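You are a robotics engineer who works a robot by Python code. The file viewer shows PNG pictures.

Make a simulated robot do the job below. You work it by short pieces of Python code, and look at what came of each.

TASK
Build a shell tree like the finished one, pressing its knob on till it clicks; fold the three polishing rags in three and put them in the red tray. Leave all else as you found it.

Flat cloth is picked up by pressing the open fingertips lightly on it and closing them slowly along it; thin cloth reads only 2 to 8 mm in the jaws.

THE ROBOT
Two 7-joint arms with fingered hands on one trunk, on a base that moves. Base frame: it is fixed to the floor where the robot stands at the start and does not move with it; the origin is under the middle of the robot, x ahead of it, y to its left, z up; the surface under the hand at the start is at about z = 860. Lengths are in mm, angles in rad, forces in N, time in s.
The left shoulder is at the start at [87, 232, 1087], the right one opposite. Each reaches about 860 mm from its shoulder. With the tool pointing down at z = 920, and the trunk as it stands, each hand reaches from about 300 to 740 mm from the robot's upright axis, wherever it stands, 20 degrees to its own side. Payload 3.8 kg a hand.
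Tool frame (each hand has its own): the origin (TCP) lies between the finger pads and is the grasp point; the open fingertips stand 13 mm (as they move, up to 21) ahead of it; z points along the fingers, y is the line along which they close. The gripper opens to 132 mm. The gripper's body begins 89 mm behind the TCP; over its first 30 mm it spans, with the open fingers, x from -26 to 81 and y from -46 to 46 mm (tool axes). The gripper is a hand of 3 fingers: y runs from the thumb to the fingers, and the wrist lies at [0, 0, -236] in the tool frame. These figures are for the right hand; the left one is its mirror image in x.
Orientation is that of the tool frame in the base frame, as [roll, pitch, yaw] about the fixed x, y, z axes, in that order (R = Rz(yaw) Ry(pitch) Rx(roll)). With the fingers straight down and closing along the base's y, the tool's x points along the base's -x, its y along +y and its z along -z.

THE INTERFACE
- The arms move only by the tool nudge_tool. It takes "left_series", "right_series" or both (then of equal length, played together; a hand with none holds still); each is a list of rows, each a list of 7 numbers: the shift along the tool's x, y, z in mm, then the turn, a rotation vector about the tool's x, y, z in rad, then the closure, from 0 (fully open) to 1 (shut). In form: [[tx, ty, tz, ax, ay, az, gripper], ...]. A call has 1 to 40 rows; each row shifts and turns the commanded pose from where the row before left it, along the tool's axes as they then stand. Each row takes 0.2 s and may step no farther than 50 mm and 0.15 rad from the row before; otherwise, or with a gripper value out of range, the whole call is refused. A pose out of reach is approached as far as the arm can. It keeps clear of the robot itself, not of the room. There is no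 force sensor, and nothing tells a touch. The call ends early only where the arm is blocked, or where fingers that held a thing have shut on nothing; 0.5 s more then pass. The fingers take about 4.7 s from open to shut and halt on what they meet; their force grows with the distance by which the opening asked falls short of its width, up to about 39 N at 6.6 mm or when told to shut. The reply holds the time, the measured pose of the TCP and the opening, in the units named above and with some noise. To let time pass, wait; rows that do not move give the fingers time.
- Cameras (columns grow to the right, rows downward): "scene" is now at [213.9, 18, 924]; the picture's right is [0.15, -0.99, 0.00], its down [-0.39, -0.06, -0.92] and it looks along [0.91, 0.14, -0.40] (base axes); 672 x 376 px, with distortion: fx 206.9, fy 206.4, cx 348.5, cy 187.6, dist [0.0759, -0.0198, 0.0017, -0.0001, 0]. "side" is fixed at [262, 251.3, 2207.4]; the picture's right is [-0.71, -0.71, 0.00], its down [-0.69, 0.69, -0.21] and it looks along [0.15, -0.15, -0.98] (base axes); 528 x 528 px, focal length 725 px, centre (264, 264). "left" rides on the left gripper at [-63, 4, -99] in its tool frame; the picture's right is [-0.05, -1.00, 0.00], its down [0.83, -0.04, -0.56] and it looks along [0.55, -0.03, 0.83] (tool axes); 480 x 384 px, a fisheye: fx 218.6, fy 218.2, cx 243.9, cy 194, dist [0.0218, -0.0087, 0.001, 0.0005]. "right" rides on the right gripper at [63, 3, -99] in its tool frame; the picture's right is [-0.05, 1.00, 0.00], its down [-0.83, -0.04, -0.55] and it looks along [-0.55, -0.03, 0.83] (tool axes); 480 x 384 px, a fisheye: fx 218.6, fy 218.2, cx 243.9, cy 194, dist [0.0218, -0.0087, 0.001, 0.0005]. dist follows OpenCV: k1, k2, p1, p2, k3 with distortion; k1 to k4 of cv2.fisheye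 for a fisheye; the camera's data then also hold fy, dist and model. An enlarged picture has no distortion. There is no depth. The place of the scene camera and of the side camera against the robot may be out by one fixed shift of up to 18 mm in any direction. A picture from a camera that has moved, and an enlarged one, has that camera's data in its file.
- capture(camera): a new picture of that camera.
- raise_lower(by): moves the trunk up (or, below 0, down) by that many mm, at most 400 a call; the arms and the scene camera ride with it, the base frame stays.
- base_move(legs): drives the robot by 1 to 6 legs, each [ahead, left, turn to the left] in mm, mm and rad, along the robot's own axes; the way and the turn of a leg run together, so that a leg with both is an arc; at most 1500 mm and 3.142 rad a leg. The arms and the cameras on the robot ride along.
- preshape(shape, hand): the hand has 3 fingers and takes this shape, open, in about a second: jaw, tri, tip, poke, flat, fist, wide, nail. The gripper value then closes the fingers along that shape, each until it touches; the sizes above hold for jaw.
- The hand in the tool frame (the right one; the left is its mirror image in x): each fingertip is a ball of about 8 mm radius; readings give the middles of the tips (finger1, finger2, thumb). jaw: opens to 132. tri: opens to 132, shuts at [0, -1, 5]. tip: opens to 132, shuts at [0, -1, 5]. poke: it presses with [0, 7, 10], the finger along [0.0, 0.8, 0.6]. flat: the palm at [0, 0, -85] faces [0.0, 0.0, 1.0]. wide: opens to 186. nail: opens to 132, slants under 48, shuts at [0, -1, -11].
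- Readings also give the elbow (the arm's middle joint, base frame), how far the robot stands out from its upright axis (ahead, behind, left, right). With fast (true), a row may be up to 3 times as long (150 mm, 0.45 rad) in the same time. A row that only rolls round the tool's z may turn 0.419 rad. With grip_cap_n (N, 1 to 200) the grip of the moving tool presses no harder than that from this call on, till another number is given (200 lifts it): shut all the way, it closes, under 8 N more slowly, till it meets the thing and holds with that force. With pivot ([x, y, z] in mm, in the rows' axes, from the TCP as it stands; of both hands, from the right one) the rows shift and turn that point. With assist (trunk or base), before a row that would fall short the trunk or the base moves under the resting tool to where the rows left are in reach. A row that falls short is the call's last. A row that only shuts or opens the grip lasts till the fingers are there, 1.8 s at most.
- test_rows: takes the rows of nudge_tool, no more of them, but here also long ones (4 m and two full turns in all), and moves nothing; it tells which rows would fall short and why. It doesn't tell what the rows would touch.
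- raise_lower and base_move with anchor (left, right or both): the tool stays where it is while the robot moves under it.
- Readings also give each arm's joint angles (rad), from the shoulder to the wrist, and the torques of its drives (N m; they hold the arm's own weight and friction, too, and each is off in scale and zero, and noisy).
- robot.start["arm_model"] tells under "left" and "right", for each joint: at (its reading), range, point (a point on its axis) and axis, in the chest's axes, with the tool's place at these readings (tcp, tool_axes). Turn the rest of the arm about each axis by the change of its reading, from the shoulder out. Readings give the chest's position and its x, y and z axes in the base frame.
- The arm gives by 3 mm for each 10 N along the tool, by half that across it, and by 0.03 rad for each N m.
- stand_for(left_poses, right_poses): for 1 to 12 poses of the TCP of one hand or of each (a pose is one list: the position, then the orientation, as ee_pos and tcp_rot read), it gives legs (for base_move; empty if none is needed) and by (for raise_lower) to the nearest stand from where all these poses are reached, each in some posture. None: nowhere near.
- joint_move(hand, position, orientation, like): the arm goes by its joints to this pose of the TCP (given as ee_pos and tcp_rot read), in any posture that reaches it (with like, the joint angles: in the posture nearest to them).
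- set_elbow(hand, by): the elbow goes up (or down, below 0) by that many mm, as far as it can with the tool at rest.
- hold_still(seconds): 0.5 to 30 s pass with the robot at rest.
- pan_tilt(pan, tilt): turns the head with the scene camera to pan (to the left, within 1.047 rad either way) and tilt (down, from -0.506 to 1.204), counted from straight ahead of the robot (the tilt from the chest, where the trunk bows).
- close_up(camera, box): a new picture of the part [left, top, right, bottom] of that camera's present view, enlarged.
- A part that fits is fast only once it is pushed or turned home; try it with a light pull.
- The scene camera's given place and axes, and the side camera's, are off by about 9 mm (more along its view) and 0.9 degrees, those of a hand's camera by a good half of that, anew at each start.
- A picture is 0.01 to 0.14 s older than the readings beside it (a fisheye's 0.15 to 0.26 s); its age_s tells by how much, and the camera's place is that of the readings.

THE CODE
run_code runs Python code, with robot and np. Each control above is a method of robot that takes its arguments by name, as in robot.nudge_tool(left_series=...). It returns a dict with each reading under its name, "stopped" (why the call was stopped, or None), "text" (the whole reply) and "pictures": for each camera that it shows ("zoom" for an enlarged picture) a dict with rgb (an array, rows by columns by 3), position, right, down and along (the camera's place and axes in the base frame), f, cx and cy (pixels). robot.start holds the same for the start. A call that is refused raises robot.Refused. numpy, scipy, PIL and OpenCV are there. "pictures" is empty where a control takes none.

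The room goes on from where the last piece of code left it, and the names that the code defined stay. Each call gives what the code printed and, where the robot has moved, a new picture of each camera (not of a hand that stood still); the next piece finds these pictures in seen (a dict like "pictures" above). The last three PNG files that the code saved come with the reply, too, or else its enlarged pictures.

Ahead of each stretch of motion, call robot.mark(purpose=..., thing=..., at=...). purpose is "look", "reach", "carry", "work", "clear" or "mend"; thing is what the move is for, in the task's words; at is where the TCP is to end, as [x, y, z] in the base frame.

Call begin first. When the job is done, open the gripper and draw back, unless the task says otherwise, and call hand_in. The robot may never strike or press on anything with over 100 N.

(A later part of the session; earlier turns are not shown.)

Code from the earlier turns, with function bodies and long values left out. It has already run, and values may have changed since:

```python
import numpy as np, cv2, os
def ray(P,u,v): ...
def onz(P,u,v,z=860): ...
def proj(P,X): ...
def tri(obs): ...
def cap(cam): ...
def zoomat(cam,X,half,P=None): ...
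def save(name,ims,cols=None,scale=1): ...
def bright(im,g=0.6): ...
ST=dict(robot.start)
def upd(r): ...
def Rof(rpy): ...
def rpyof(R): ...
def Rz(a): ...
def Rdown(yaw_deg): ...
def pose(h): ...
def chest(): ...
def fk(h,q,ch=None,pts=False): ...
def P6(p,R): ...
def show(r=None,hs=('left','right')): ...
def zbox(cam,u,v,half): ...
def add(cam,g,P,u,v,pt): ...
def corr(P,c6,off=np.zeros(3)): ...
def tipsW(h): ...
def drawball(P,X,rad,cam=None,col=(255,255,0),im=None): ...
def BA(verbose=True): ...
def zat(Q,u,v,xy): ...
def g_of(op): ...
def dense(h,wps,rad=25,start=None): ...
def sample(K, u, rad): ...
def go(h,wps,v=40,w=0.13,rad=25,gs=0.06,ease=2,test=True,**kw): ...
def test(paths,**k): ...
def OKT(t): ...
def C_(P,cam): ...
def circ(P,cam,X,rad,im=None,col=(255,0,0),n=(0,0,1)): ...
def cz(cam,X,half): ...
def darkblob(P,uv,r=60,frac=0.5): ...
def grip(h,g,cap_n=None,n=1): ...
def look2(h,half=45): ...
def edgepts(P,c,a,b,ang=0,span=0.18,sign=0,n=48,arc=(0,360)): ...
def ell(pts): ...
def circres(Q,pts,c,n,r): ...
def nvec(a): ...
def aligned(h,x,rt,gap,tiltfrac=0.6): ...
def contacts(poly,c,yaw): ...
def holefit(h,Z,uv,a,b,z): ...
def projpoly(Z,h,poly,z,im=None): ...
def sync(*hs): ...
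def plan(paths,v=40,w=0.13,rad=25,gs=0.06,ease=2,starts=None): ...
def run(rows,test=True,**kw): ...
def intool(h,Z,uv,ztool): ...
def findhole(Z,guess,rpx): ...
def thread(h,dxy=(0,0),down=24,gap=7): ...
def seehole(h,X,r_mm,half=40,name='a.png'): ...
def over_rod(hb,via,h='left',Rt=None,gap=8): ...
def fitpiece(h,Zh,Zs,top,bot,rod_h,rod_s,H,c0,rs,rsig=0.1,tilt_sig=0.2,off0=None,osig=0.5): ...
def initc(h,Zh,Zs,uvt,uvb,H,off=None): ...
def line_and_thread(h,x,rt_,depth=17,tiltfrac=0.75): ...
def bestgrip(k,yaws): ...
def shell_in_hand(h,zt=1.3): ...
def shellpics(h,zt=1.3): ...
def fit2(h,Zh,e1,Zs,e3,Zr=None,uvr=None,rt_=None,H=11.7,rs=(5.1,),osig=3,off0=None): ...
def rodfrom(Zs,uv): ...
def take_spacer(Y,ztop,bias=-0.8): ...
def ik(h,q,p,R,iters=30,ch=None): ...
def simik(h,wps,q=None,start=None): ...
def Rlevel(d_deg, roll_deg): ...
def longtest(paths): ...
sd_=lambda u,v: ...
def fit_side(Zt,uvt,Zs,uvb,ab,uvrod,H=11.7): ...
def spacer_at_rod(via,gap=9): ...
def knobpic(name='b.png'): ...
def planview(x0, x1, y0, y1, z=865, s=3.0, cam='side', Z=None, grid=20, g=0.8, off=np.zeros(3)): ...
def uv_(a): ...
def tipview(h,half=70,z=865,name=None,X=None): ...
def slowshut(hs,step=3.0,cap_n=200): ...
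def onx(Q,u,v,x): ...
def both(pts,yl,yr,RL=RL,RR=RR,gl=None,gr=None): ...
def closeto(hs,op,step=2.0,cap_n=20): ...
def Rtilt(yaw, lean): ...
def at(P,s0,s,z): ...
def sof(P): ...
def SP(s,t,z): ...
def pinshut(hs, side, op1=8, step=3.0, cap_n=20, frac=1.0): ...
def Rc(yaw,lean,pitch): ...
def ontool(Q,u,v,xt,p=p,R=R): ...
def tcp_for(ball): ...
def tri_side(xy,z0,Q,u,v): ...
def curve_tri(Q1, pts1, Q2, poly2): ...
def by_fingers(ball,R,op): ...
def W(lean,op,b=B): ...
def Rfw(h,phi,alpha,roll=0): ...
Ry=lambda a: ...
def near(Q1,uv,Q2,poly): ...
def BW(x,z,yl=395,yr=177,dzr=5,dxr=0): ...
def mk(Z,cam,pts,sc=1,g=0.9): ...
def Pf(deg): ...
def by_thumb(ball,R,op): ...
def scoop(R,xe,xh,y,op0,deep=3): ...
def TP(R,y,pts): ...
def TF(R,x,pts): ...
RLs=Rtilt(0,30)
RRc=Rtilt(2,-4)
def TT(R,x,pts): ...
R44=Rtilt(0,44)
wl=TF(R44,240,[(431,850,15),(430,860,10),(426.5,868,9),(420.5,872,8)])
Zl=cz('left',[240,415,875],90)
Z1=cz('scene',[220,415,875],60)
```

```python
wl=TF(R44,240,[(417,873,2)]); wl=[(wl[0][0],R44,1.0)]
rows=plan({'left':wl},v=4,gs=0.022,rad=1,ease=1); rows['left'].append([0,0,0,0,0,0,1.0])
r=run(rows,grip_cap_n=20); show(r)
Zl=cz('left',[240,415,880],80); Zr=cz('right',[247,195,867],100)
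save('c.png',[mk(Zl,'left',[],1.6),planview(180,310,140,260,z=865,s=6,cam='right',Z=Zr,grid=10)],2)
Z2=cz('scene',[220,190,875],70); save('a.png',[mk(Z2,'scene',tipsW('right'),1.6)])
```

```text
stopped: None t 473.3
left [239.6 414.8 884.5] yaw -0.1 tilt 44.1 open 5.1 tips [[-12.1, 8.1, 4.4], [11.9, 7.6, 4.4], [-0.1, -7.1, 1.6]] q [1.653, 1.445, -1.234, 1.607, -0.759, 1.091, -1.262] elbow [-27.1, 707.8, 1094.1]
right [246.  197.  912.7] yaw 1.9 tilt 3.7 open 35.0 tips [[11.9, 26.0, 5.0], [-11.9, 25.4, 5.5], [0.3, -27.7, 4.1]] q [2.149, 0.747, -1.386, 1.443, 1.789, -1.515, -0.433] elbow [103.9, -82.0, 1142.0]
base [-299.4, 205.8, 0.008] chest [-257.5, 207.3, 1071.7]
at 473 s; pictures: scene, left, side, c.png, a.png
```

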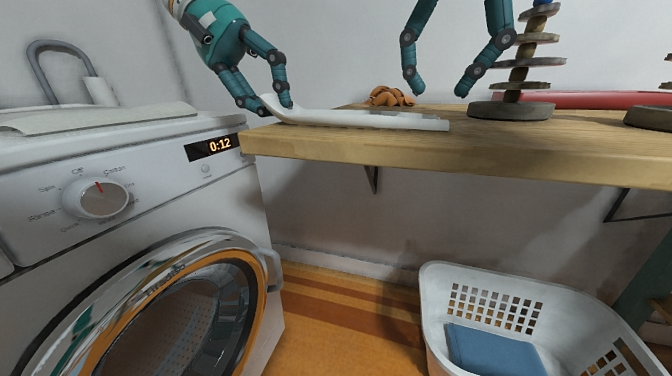

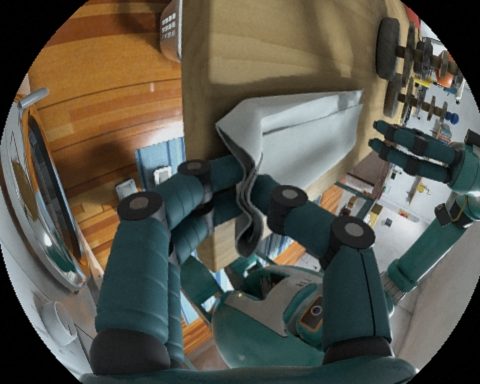

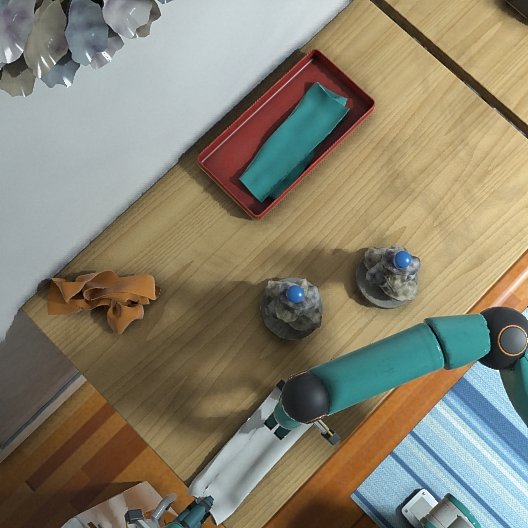

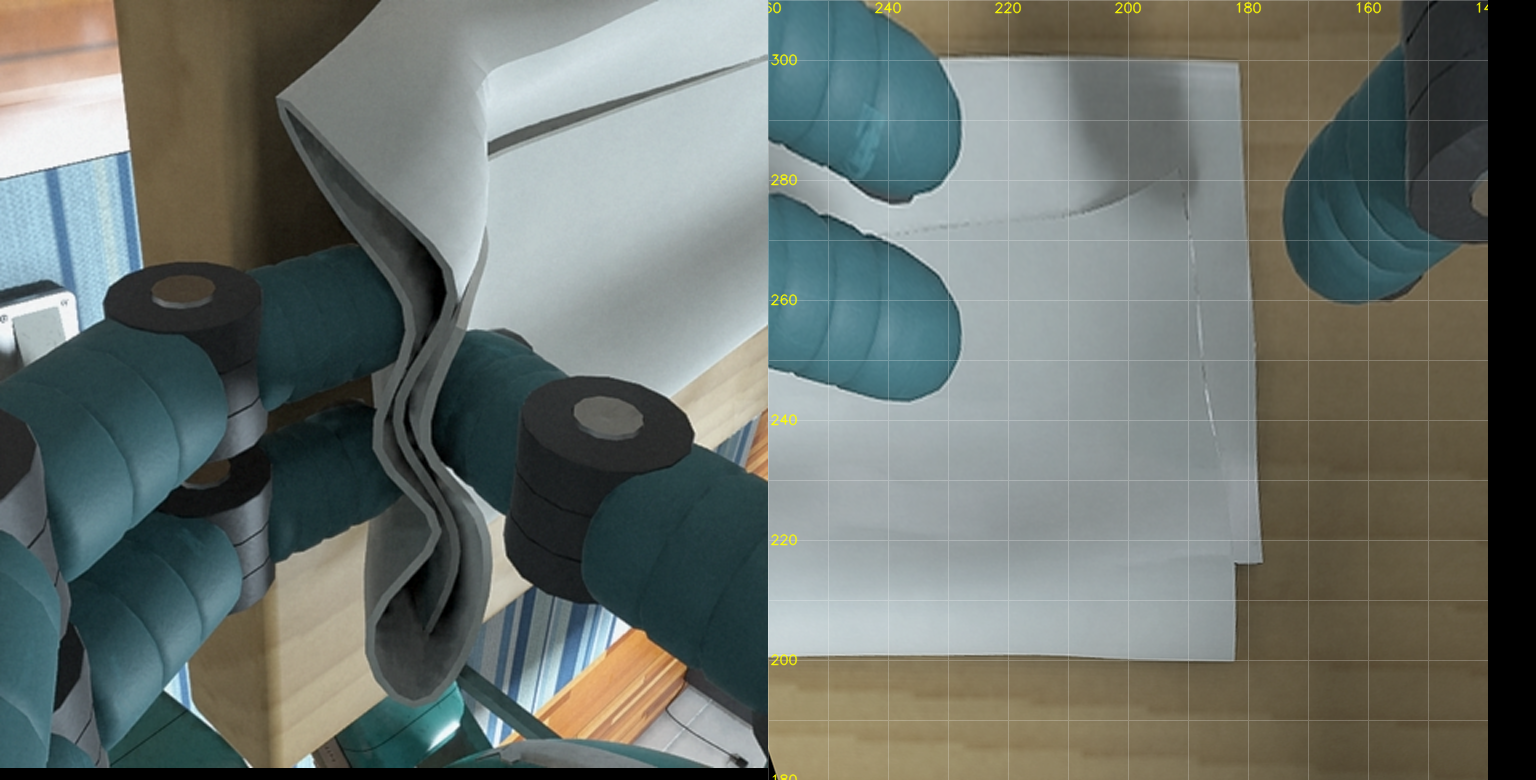

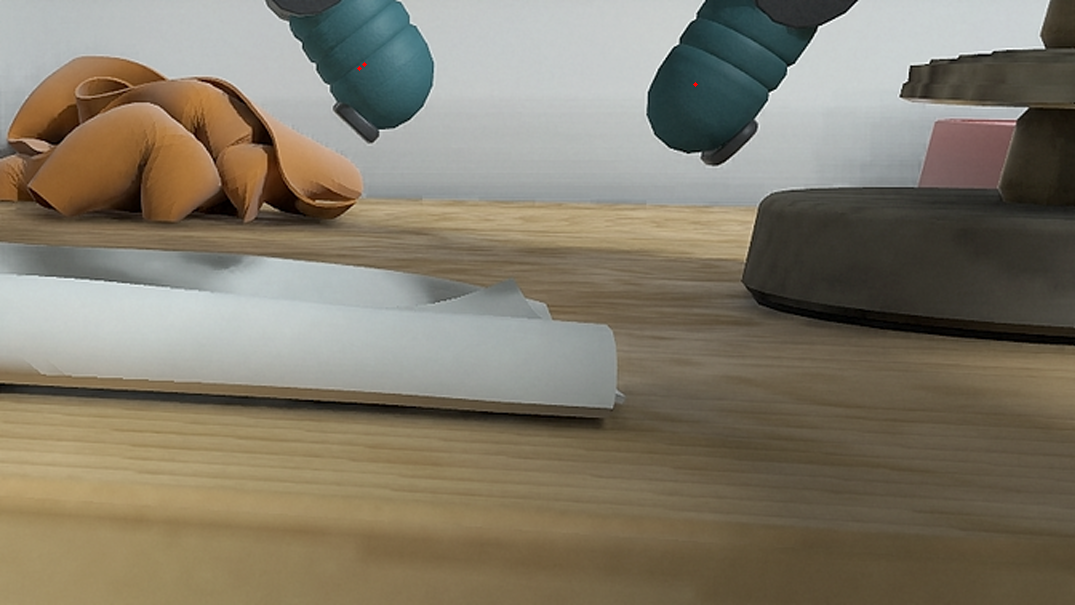

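```python
robot.mark(purpose='reach',thing='right end of the folded white polishing rag',at=[247,208,872])
r=go('right',[(np.array([247,196,871.5]),RRc,g_of(35))],v=8); print(tipsW('right'))
r=pinshut(['right'],{'right':1},op1=10,step=3.0,cap_n=20); show(r,('right',))
Zr=cz('right',[247,205,875],80); Z2=cz('scene',[230,200,875],60)
save('c.png',[mk(Zr,'right',[],1.6),mk(Z2,'scene',[],1.5)],2)
```

```text
right measured - commanded [-1.   0.2  4.6] ang 0.008
[array([233.2, 222. , 872.7]), array([257. , 222.3, 872.2]), array([246.7, 168.8, 870.3])]
   right measured - commanded [-1.5  1.1  2.6] ang 0.004
stopped: None t 478.1
right [245.1 209.6 874.1] yaw 2.0 tilt 4.1 open 8.2 tips [[12.0, 7.9, 3.1], [-12.7, 8.4, 3.0], [-0.2, -6.6, 0.9]] q [2.094, 0.703, -1.415, 1.44, 1.742, -1.445, -0.415] elbow [108.0, -73.1, 1123.1]
base [-299.4, 205.8, 0.008] chest [-258.0, 207.6, 1073.0]
at 478 s; pictures: scene, right, side
```

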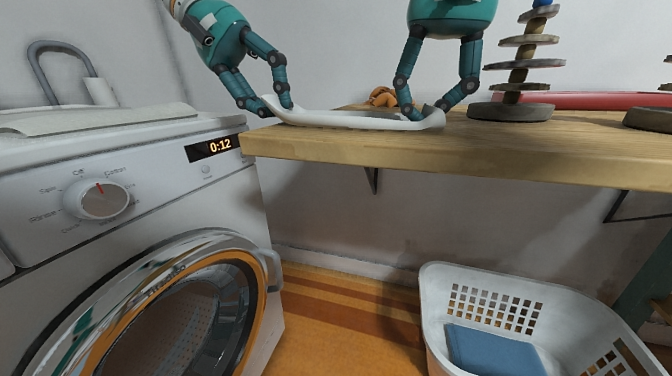

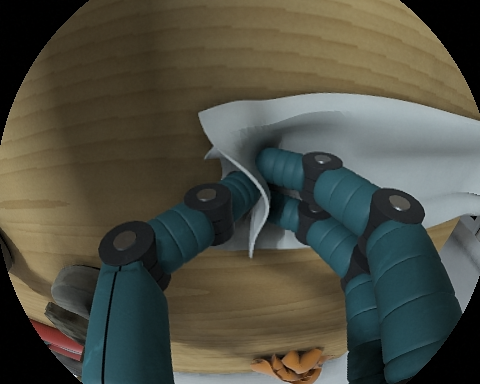

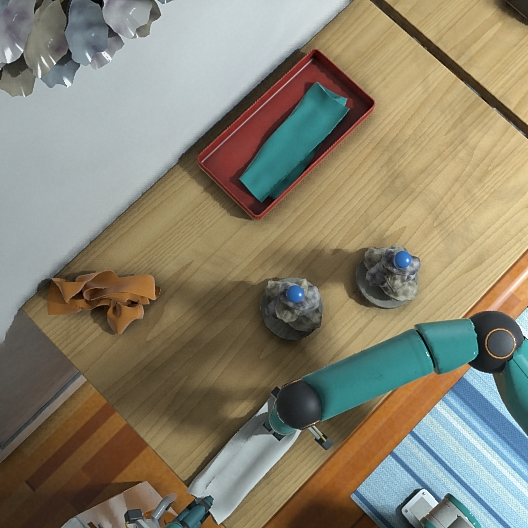

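```python
Zr=cz('right',[247,200,875],75); Z2=cz('scene',[230,200,875],55)
save('d1.png',[mk(Zr,'right',[],2)]); save('d2.png',[mk(Z2,'scene',[],2)])
```

```text
at 478 s; pictures: d1.png, d2.png
```

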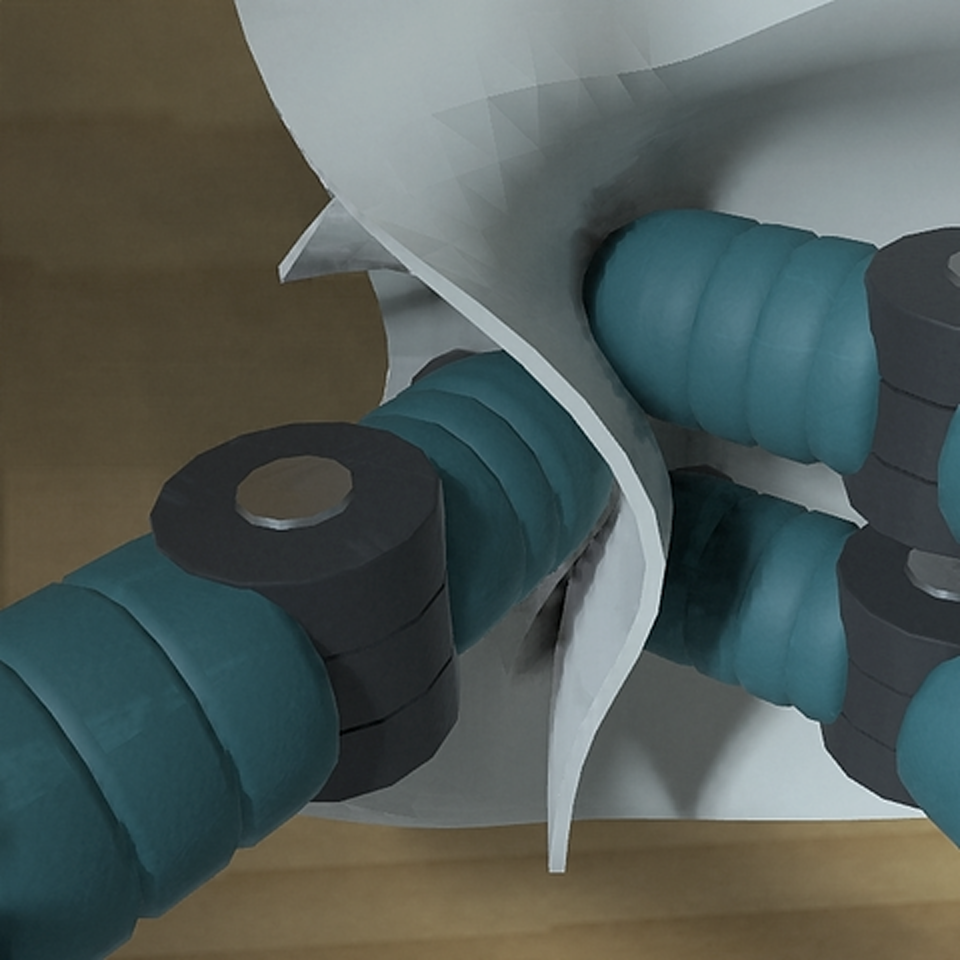

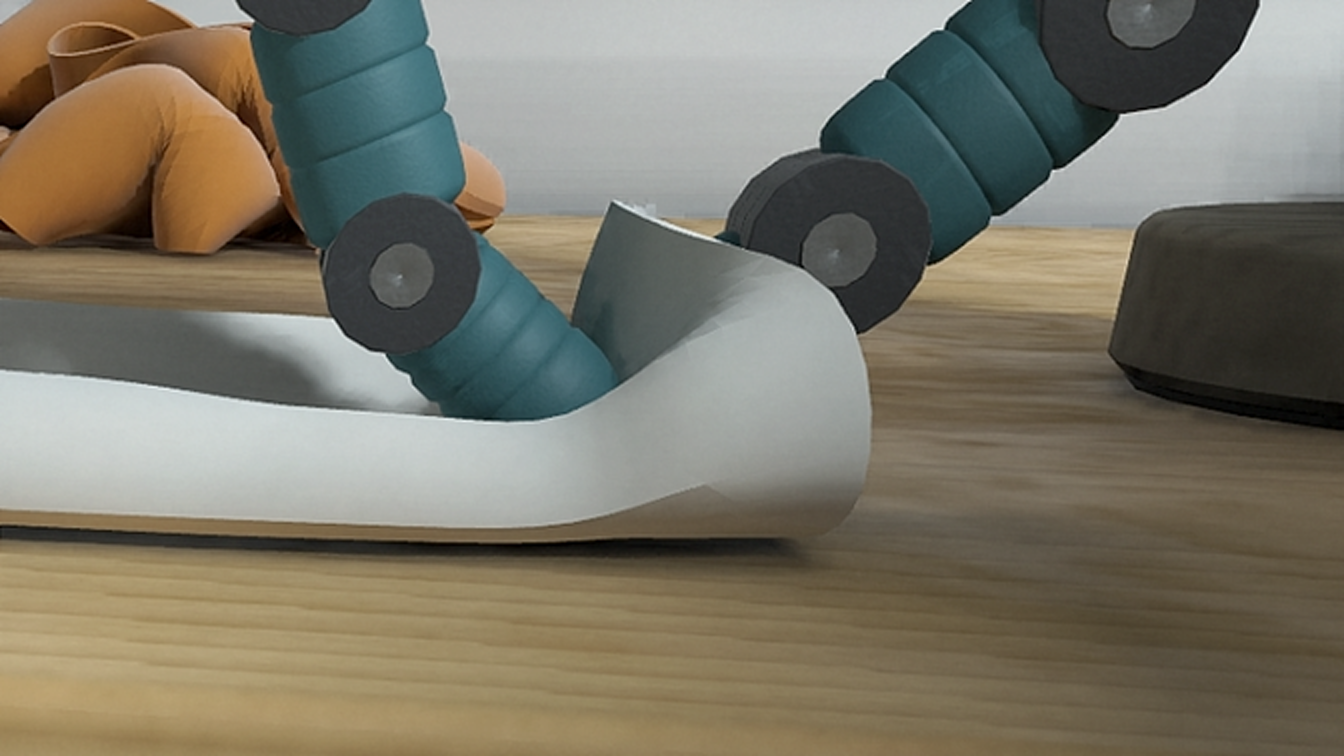

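```python
robot.mark(purpose='mend',thing='right end of the folded white polishing rag',at=[247,210,872])
R8=Rtilt(2,-8)
r=go('right',[(np.array([247,204,881.]),Rtilt(2,-5),g_of(20)),(np.array([247,194,881.]),R8,g_of(45)),(np.array([247,194,873.5]),R8,g_of(45))],v=5,gs=0.035,rad=2,ease=1); print(tipsW('right'))
Zr=cz('right',[247,195,870],85); Z2=cz('scene',[230,195,875],55)
save('e1.png',[mk(Zr,'right',[],1.6),mk(Z2,'scene',[],1.6)],2)
```

```text
right measured - commanded [-1.4 -0.3  4.9] ang 0.008
[array([232.5, 223.9, 876.6]), array([256.8, 225.3, 877.7]), array([247. , 163.7, 870.8])]
at 481 s; pictures: scene, right, side
```

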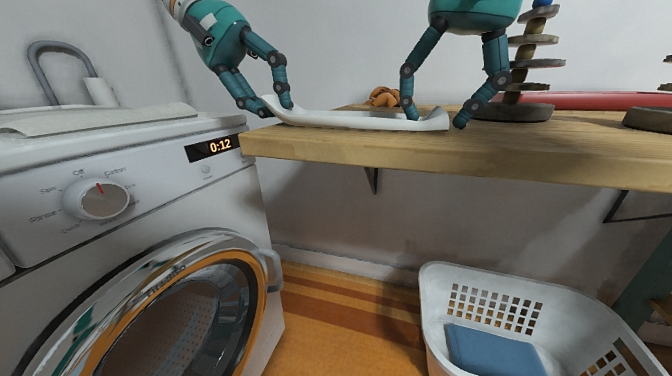

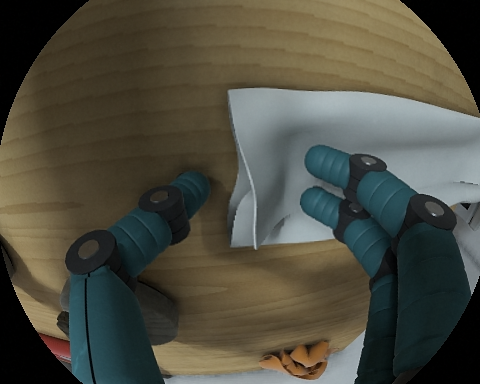

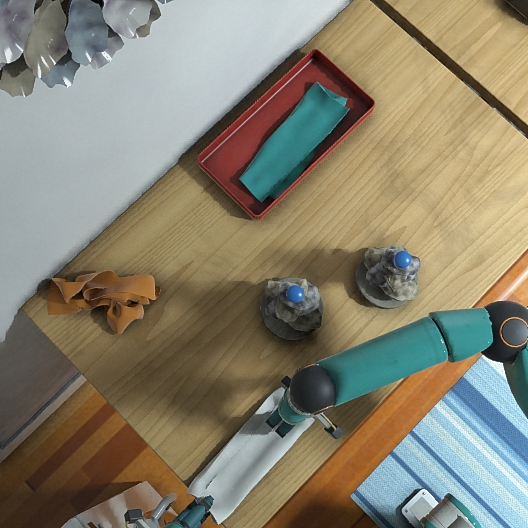

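```python
save('e1.png',[mk(Zr,'right',[],2)]); save('e2.png',[mk(Z2,'scene',[],2)])
```

```text
at 481 s; pictures: e1.png, e2.png
```

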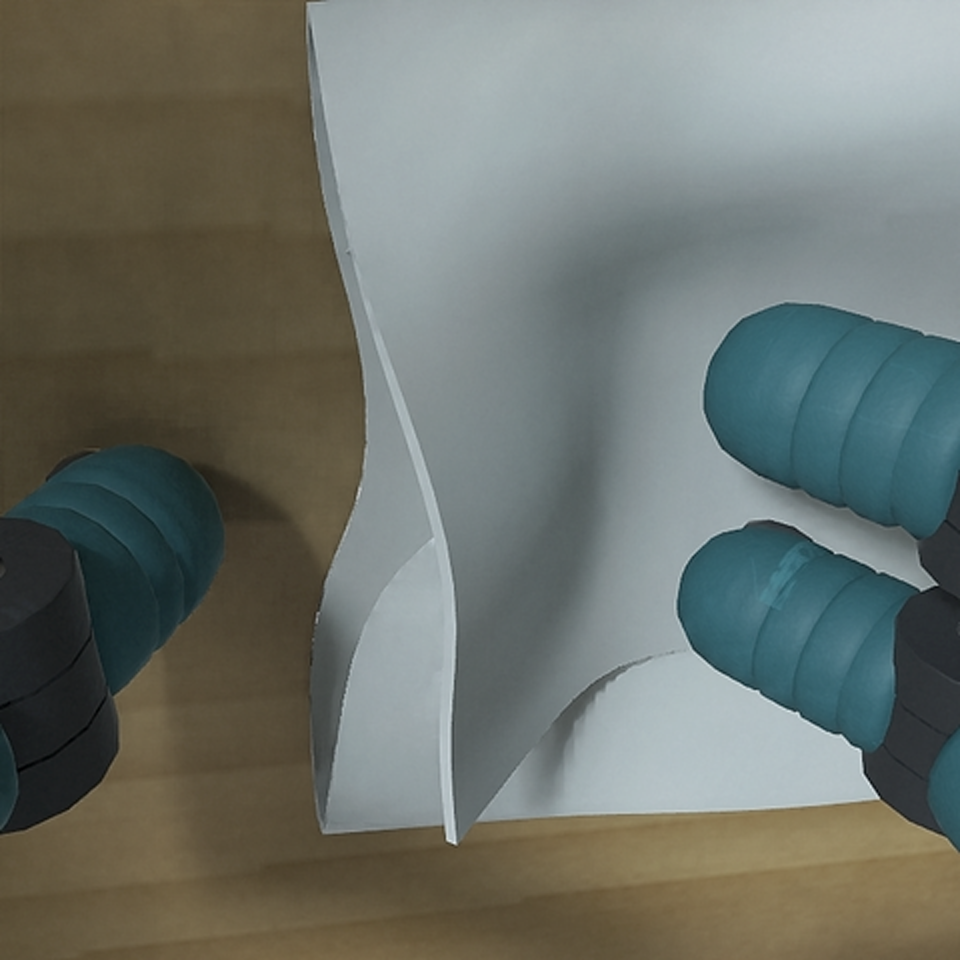

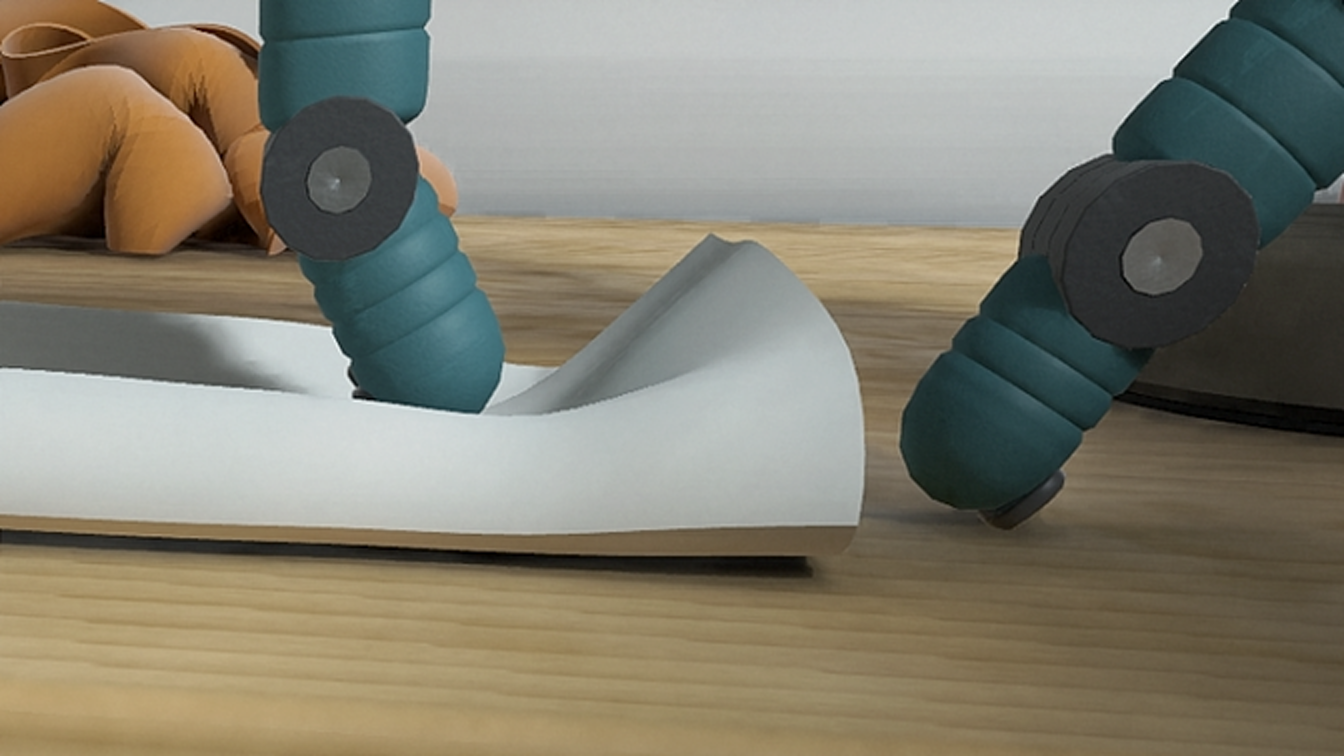

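```python
r=go('right',[(np.array([247,194,872.]),Rtilt(2,-6.5),g_of(45))],v=8,ease=1)
r=pinshut(['right'],{'right':1},op1=14,step=3.0,cap_n=20,frac=0.85); show(r,('right',)); print(tipsW('right'))
Zr=cz('right',[247,205,875],75); Z2=cz('scene',[230,205,875],55)
save('d1.png',[mk(Zr,'right',[],2)]); save('d2.png',[mk(Z2,'scene',[],2)])
```

```text
right measured - commanded [-1.3  0.7  5.6] ang 0.007
   right measured - commanded [-1.7  0.6  2.2] ang 0.000
stopped: None t 485.6
right [244.8 207.8 874.2] yaw 2.0 tilt 6.5 open 7.1 tips [[11.9, 7.9, 3.1], [-11.7, 8.6, 2.0], [0.7, -6.0, 0.8]] q [2.066, 0.731, -1.386, 1.463, 1.74, -1.426, -0.424] elbow [107.0, -84.0, 1118.0]
base [-299.4, 205.8, 0.008] chest [-257.8, 207.5, 1073.0]
[array([232.6, 215.6, 872. ]), array([256.2, 217. , 873.2]), array([244.3, 201.9, 872.7])]
at 486 s; pictures: scene, right, side, d1.png, d2.png
```

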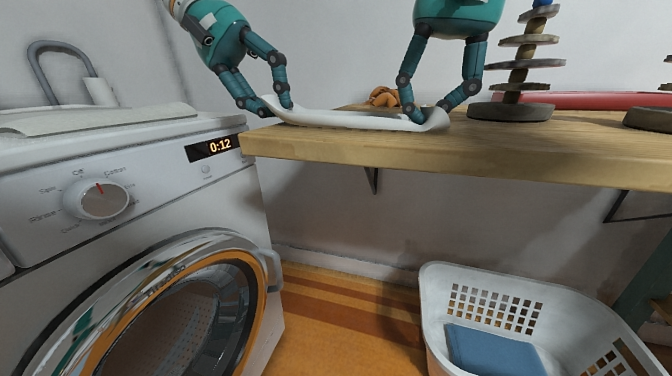

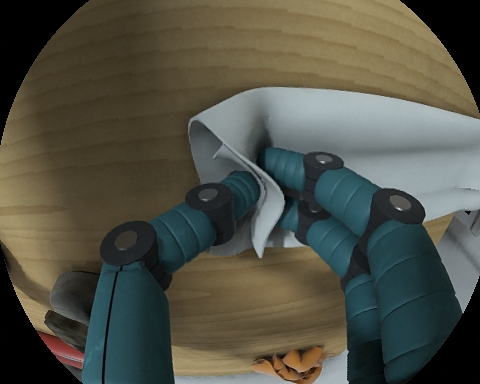

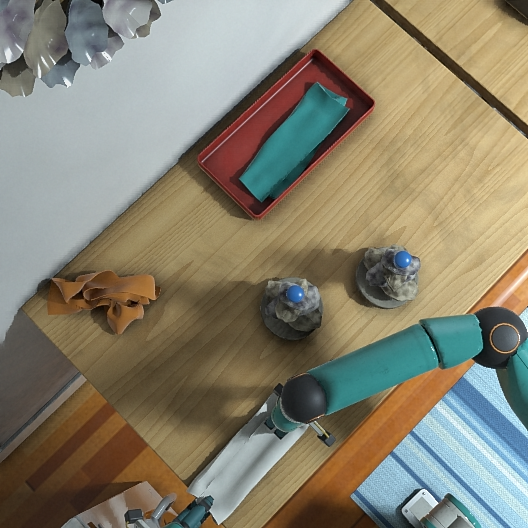

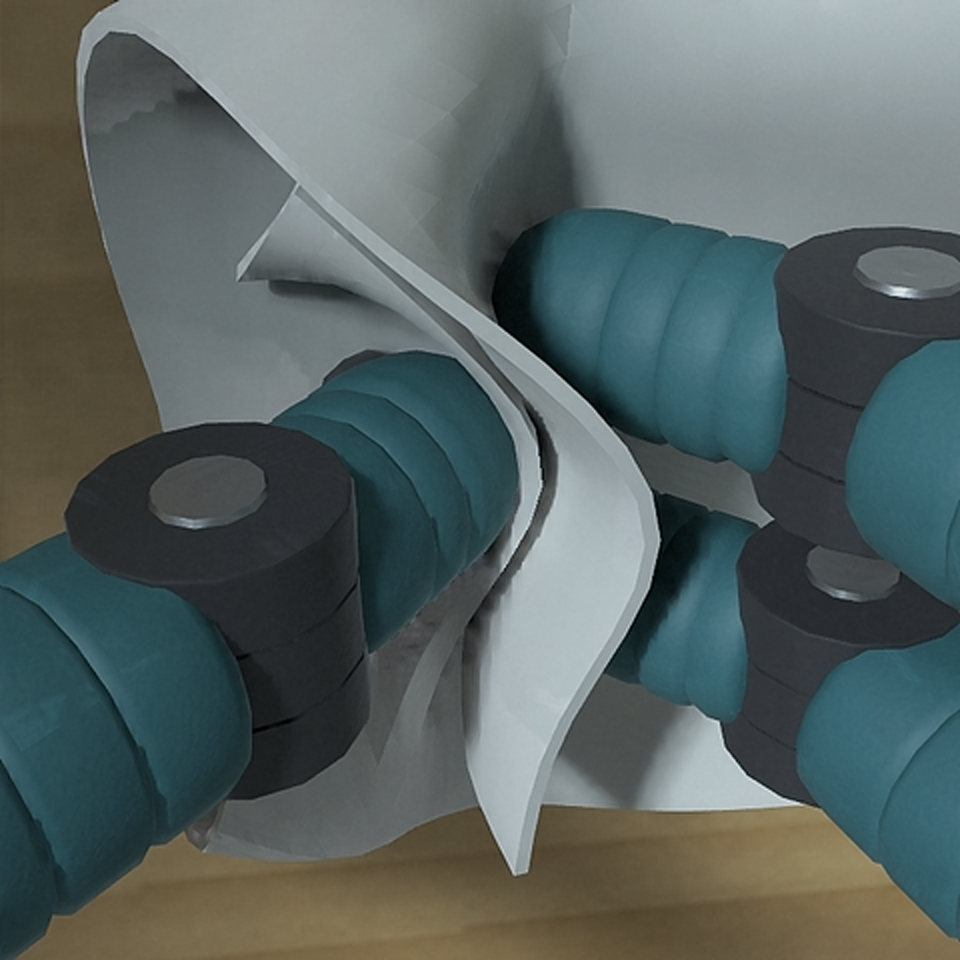

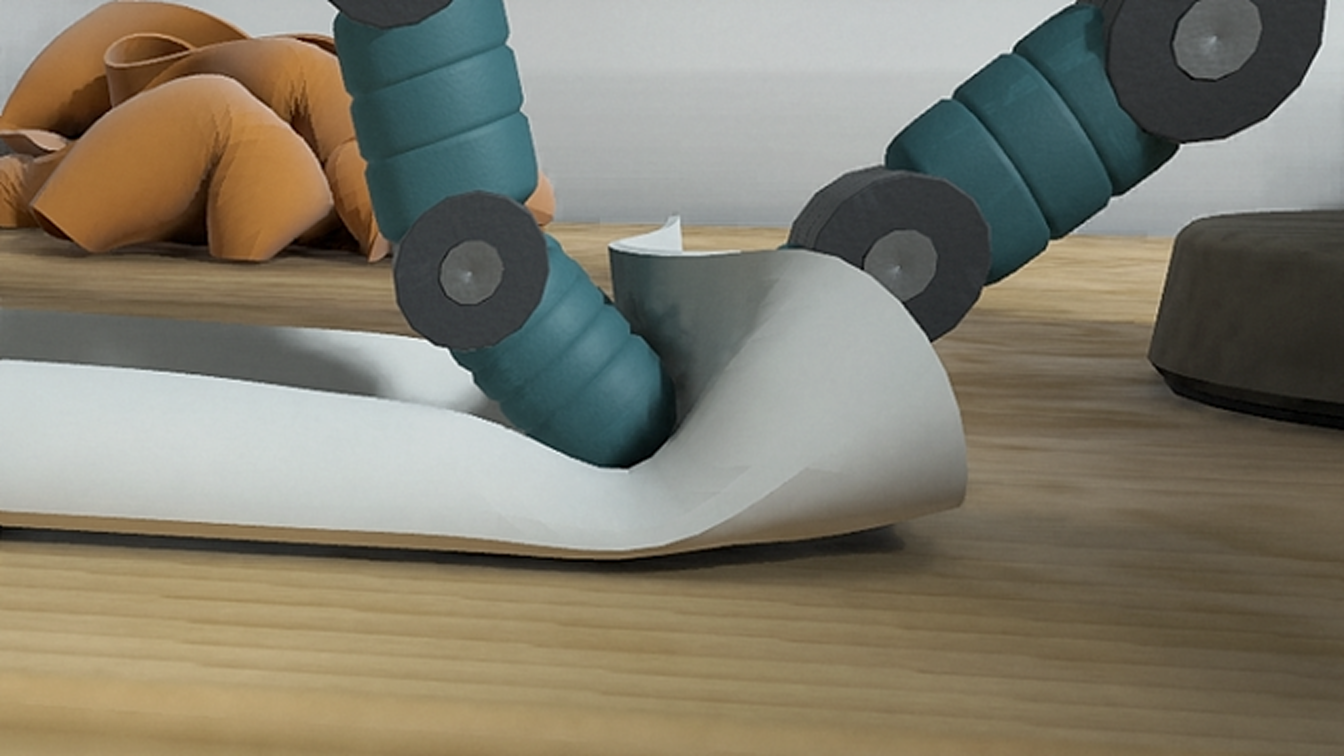

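```python
robot.mark(purpose='carry',thing='folded white polishing rag to the red tray',at=[620,-272,905])
RLc=Rtilt(0,30); RRk=Rtilt(0,-22)
paths={'left':[(np.array([241,413,935.]),Rtilt(0,41),1.0),(np.array([250,410,1135.]),RLc,1.0)],'right':[(np.array([246,209,928.]),Rtilt(1,-9),1.0),(np.array([252,207,1132.]),RRk,1.0)]}
longtest(paths); simik('left',paths['left']); simik('right',paths['right'])
r=run(plan(paths,v=16,w=0.1,ease=3),grip_cap_n=20); show(r)
r=upd(robot.pan_tilt(pan=0.05,tilt=0.0))
Zs=cz('scene',[250,310,1110],150); save('a.png',[bright(Zs,0.9)],1,2)
save('b.png',[planview(480,740,-370,30,z=880,s=3)])
```

```text
every row is in reach
left fingertips at the last pose, as now bent (base frame): [[262.0, 415.0, 1128.0], [238.0, 415.0, 1128.0], [250.0, 403.0, 1138.0]]
right fingertips at the last pose, as now bent (base frame): [[239.0, 216.0, 1133.0], [263.0, 216.0, 1133.0], [251.0, 203.0, 1130.0]]
   [1.77, 1.46, -1.23, 1.61, -0.8, 1.19, -1.14] err 0.000 elbow [ -25.4  703.9 1117.7]
   [2.27, 1.28, -1.21, 1.26, -0.89, 1.71, -0.88] err 0.000 elbow [  10.5  643.6 1202.6]
   [2.13, 0.77, -1.33, 1.45, 1.81, -1.48, -0.42] err 0.000 elbow [ 102.5  -89.3 1141.2]
   [2.36, 0.81, -1.15, 1.16, 2.04, -1.68, -0.54] err 0.000 elbow [  78.9  -86.2 1218.4]
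   right measured - commanded [-1.1  1.3  1.2] ang 0.003
stopped: None t 490.1
left [ 249.9  411.1 1135.5] yaw 0.2 tilt 30.3 open 5.1 tips [[-12.1, 8.1, 4.4], [11.9, 7.6, 4.4], [-0.1, -7.1, 1.6]] q [2.244, 1.285, -1.171, 1.269, -0.908, 1.721, -0.869] elbow [10.9, 645.1, 1200.0]
right [ 250.9  208.3 1133.2] yaw -0.1 tilt 21.9 open 7.1 tips [[11.9, 7.9, 3.1], [-12.2, 7.5, 3.5], [0.7, -6.0, 0.8]] q [2.368, 0.81, -1.159, 1.162, 2.046, -1.676, -0.532] elbow [77.9, -86.1, 1221.0]
base [-299.4, 205.8, 0.008] chest [-258.0, 207.4, 1073.8]
at 491 s; pictures: scene, right, left, side, a.png, b.png
```

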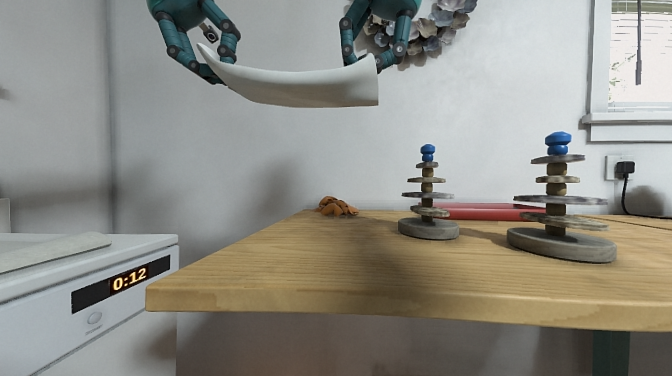

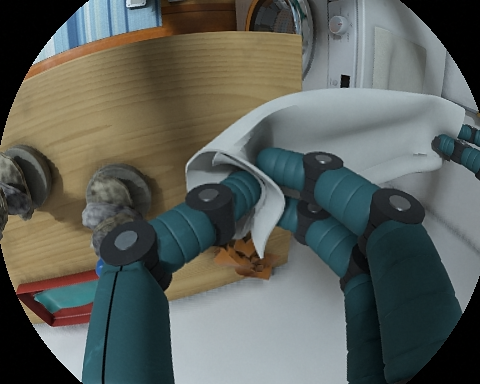

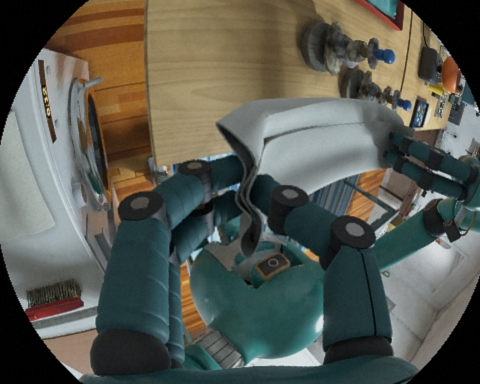

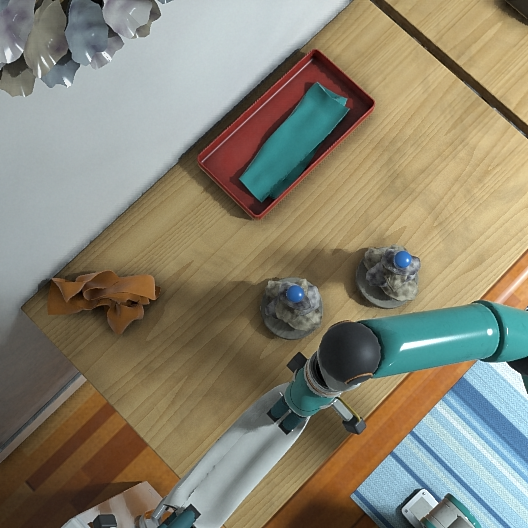

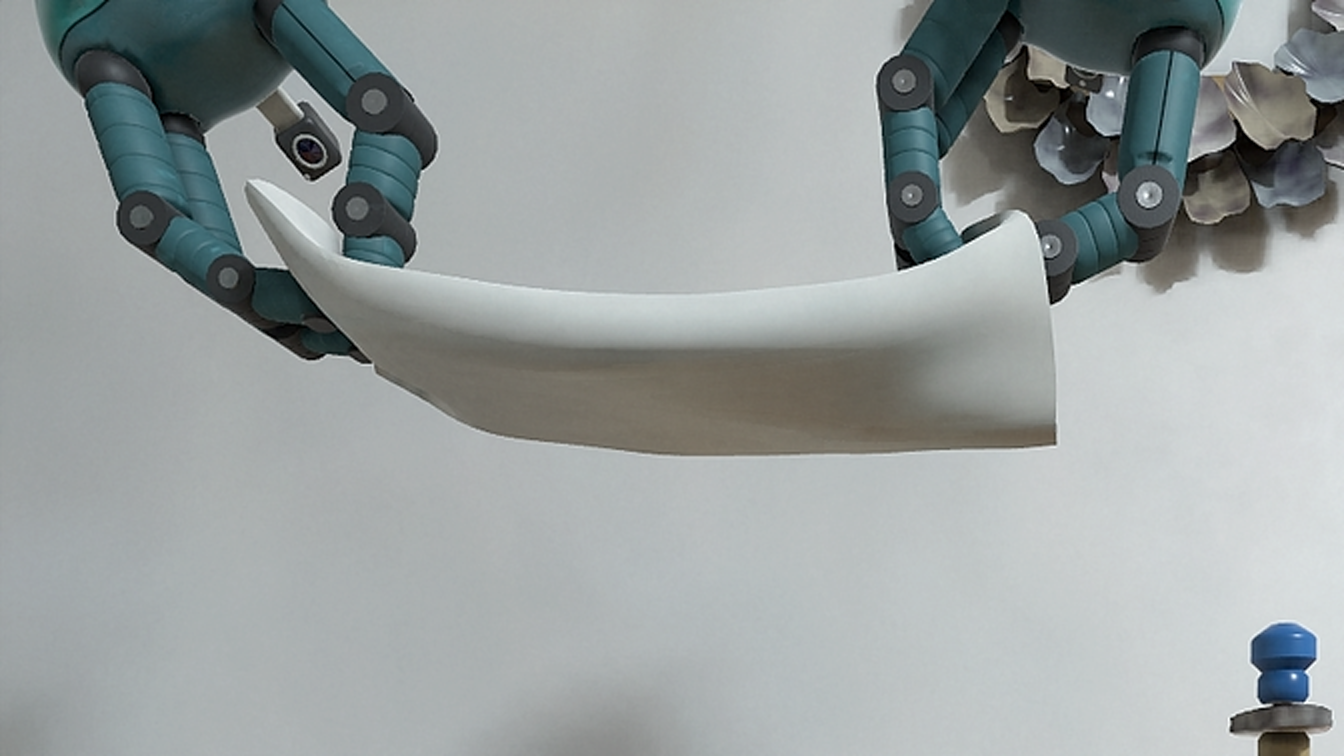

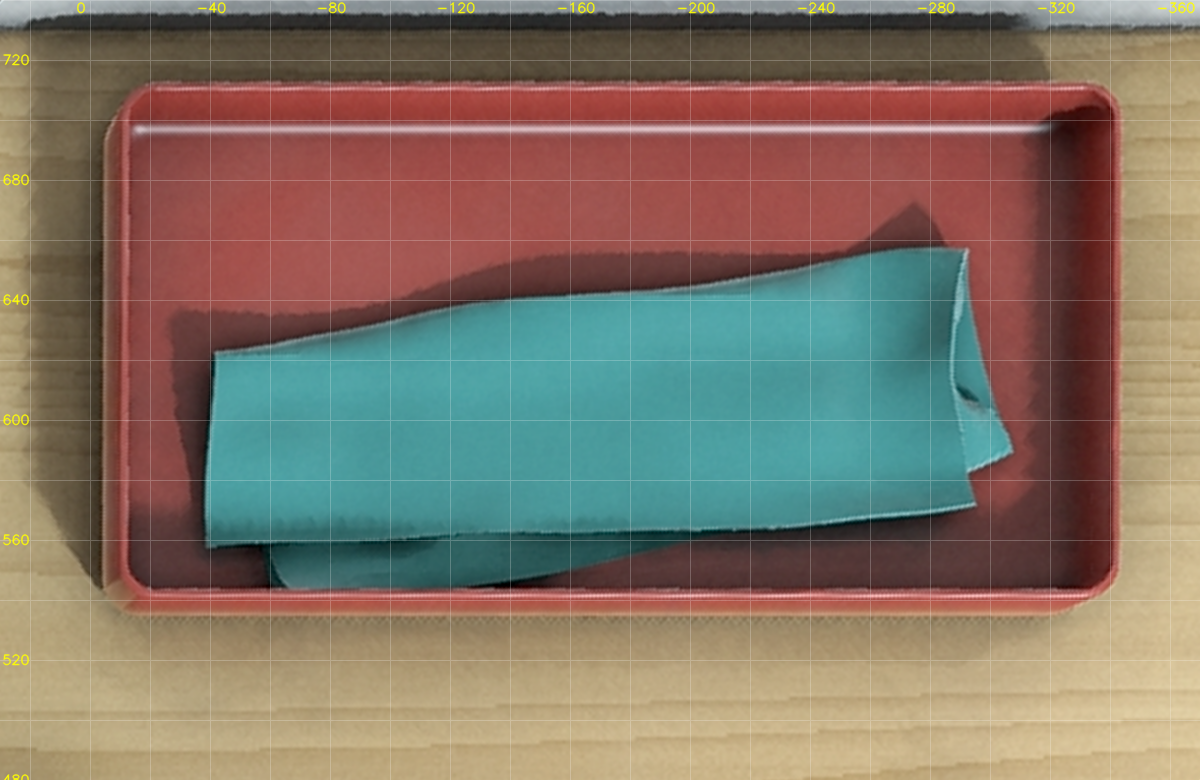

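```python
def base_to(x,y,hd=0.0,**kw):
    bx,by,bh=ST['robot x, y, heading']; d=Rz(-(bh+hd)/2)[:2,:2]@np.array([x-bx,y-by])
    r=upd(robot.base_move(legs=[[float(d[0]),float(d[1]),float(hd-bh)]],**kw)); sync(); return r
r=base_to(-52,-205); show(r); print(r['text'][:200])
paths={'left':[(np.array([585,-52,1010.]),Rc(0,24,5),1.0),(np.array([612,-57,915.]),Rc(0,20,7),1.0)],'right':[(np.array([590,-255,1008.]),Rc(0,-16,5),1.0),(np.array([620,-262,918.]),Rc(0,-12,7),1.0)]}
longtest(paths); simik('left',paths['left']); simik('right',paths['right'])
```

```text
stopped: None t 495.6
left [ 494.1  -12.2 1135.9] yaw -0.7 tilt 30.3 open 5.1 tips [[-12.1, 8.1, 4.4], [11.9, 7.6, 4.4], [-0.1, -7.1, 1.6]] q [2.246, 1.283, -1.171, 1.265, -0.908, 1.721, -0.869] elbow [259.2, 225.0, 1200.2]
right [ 492.3 -215.  1133.4] yaw -1.0 tilt 21.9 open 7.1 tips [[11.9, 7.9, 3.1], [-12.2, 7.5, 3.5], [0.7, -6.0, 0.8]] q [2.367, 0.812, -1.159, 1.162, 2.046, -1.676, -0.532] elbow [315.0, -507.0, 1221.1]
base [-57.0, -204.0, -0.006] chest [-16.5, -208.1, 1073.8]
time_s: 495.6
left_ee_pos: [494.1, -12.2, 1135.9]
left_tcp_rot: [-2.613, 0.002, 3.129]
left_opening: 5.1
left_shape: jaw
left_fingertips: [[-12.1, 8.1, 4.4], [11.9, 7.6, 4.4], [-0.1, -7.1, 1.6]]
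left_
every row is in reach
left fingertips at the last pose, as now bent (base frame): [[625.0, -51.0, 910.0], [601.0, -51.0, 907.0], [612.0, -66.0, 916.0]]
right fingertips at the last pose, as now bent (base frame): [[608.0, -254.0, 915.0], [632.0, -255.0, 918.0], [620.0, -268.0, 915.0]]
   [2.1, 1.07, -1.26, 1.15, -1.13, 1.49, -0.99] err 0.000 elbow [ 308.1  178.5 1155.9]
   [1.98, 0.99, -1.32, 1.13, -1.24, 1.33, -1.02] err 0.000 elbow [ 322.1  165.5 1117.5]
   [2.2, 0.73, -1.27, 0.98, 1.86, -1.54, -0.82] err 0.000 elbow [ 337.4 -494.4 1164.4]
   [2.09, 0.66, -1.34, 0.92, 1.76, -1.41, -0.88] err 0.000 elbow [ 347.1 -481.4 1123.3]
at 496 s; pictures: scene, right, left, side
```

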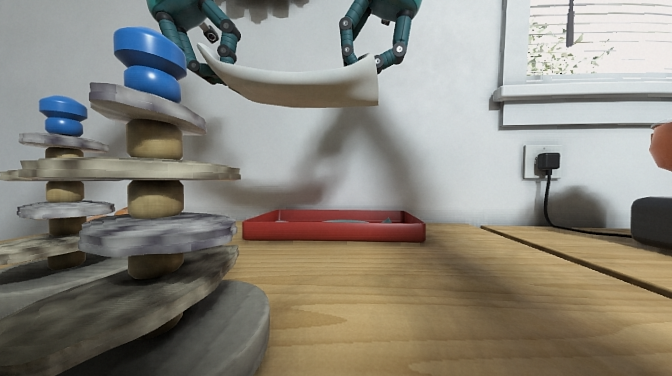

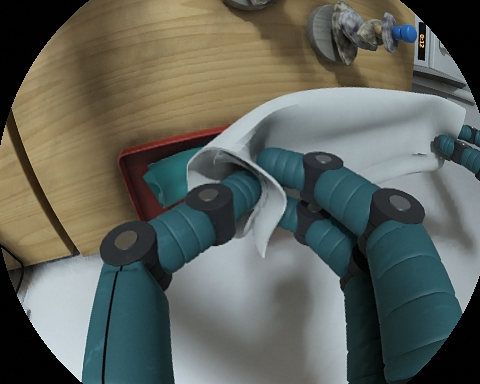

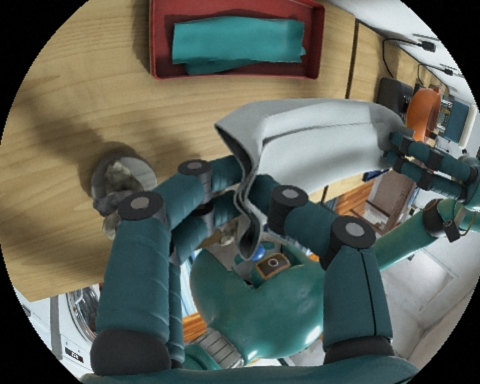

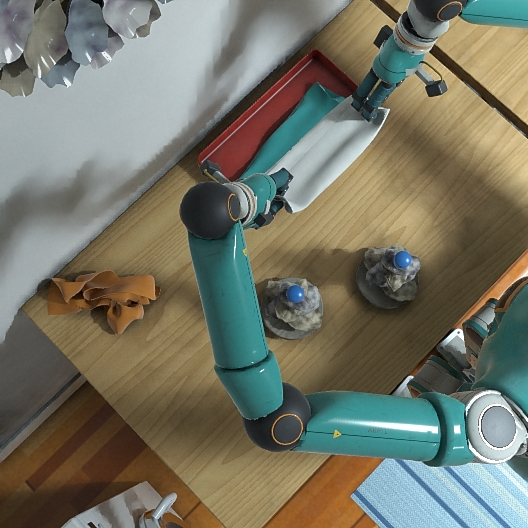

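```python
paths={'left':[(np.array([590,-52,1010.]),Rc(0,24,5),1.0),(np.array([612,-57,928.]),Rc(0,20,6),1.0)],'right':[(np.array([595,-255,1010.]),Rc(0,-16,5),1.0),(np.array([618,-262,932.]),Rc(0,-12,6),1.0)]}
r=run(plan(paths,v=18,w=0.1,ease=3,rad=40),grip_cap_n=20); show(r)
Zs=cz('scene',[610,-170,910],190); save('a.png',[bright(Zs,0.9)],1,2.4)
save('b.png',[planview(500,740,-370,30,z=905,s=3)])
```

```text
stopped: None t 499.3
left [612.  -57.8 927.3] yaw -0.1 tilt 20.9 open 5.1 tips [[-12.1, 8.1, 4.4], [11.9, 7.6, 4.4], [-0.1, -7.1, 1.6]] q [2.011, 0.984, -1.316, 1.1, -1.222, 1.368, -1.03] elbow [324.0, 160.0, 1123.2]
right [ 618.4 -262.7  931.3] yaw 0.1 tilt 13.6 open 7.1 tips [[11.9, 7.9, 3.1], [-12.2, 7.5, 3.5], [0.7, -6.0, 0.8]] q [2.108, 0.653, -1.312, 0.878, 1.766, -1.463, -0.899] elbow [346.9, -477.1, 1127.0]
base [-56.8, -204.3, -0.006] chest [-16.0, -208.7, 1073.3]
at 499 s; pictures: scene, right, left, side, a.png, b.png
```

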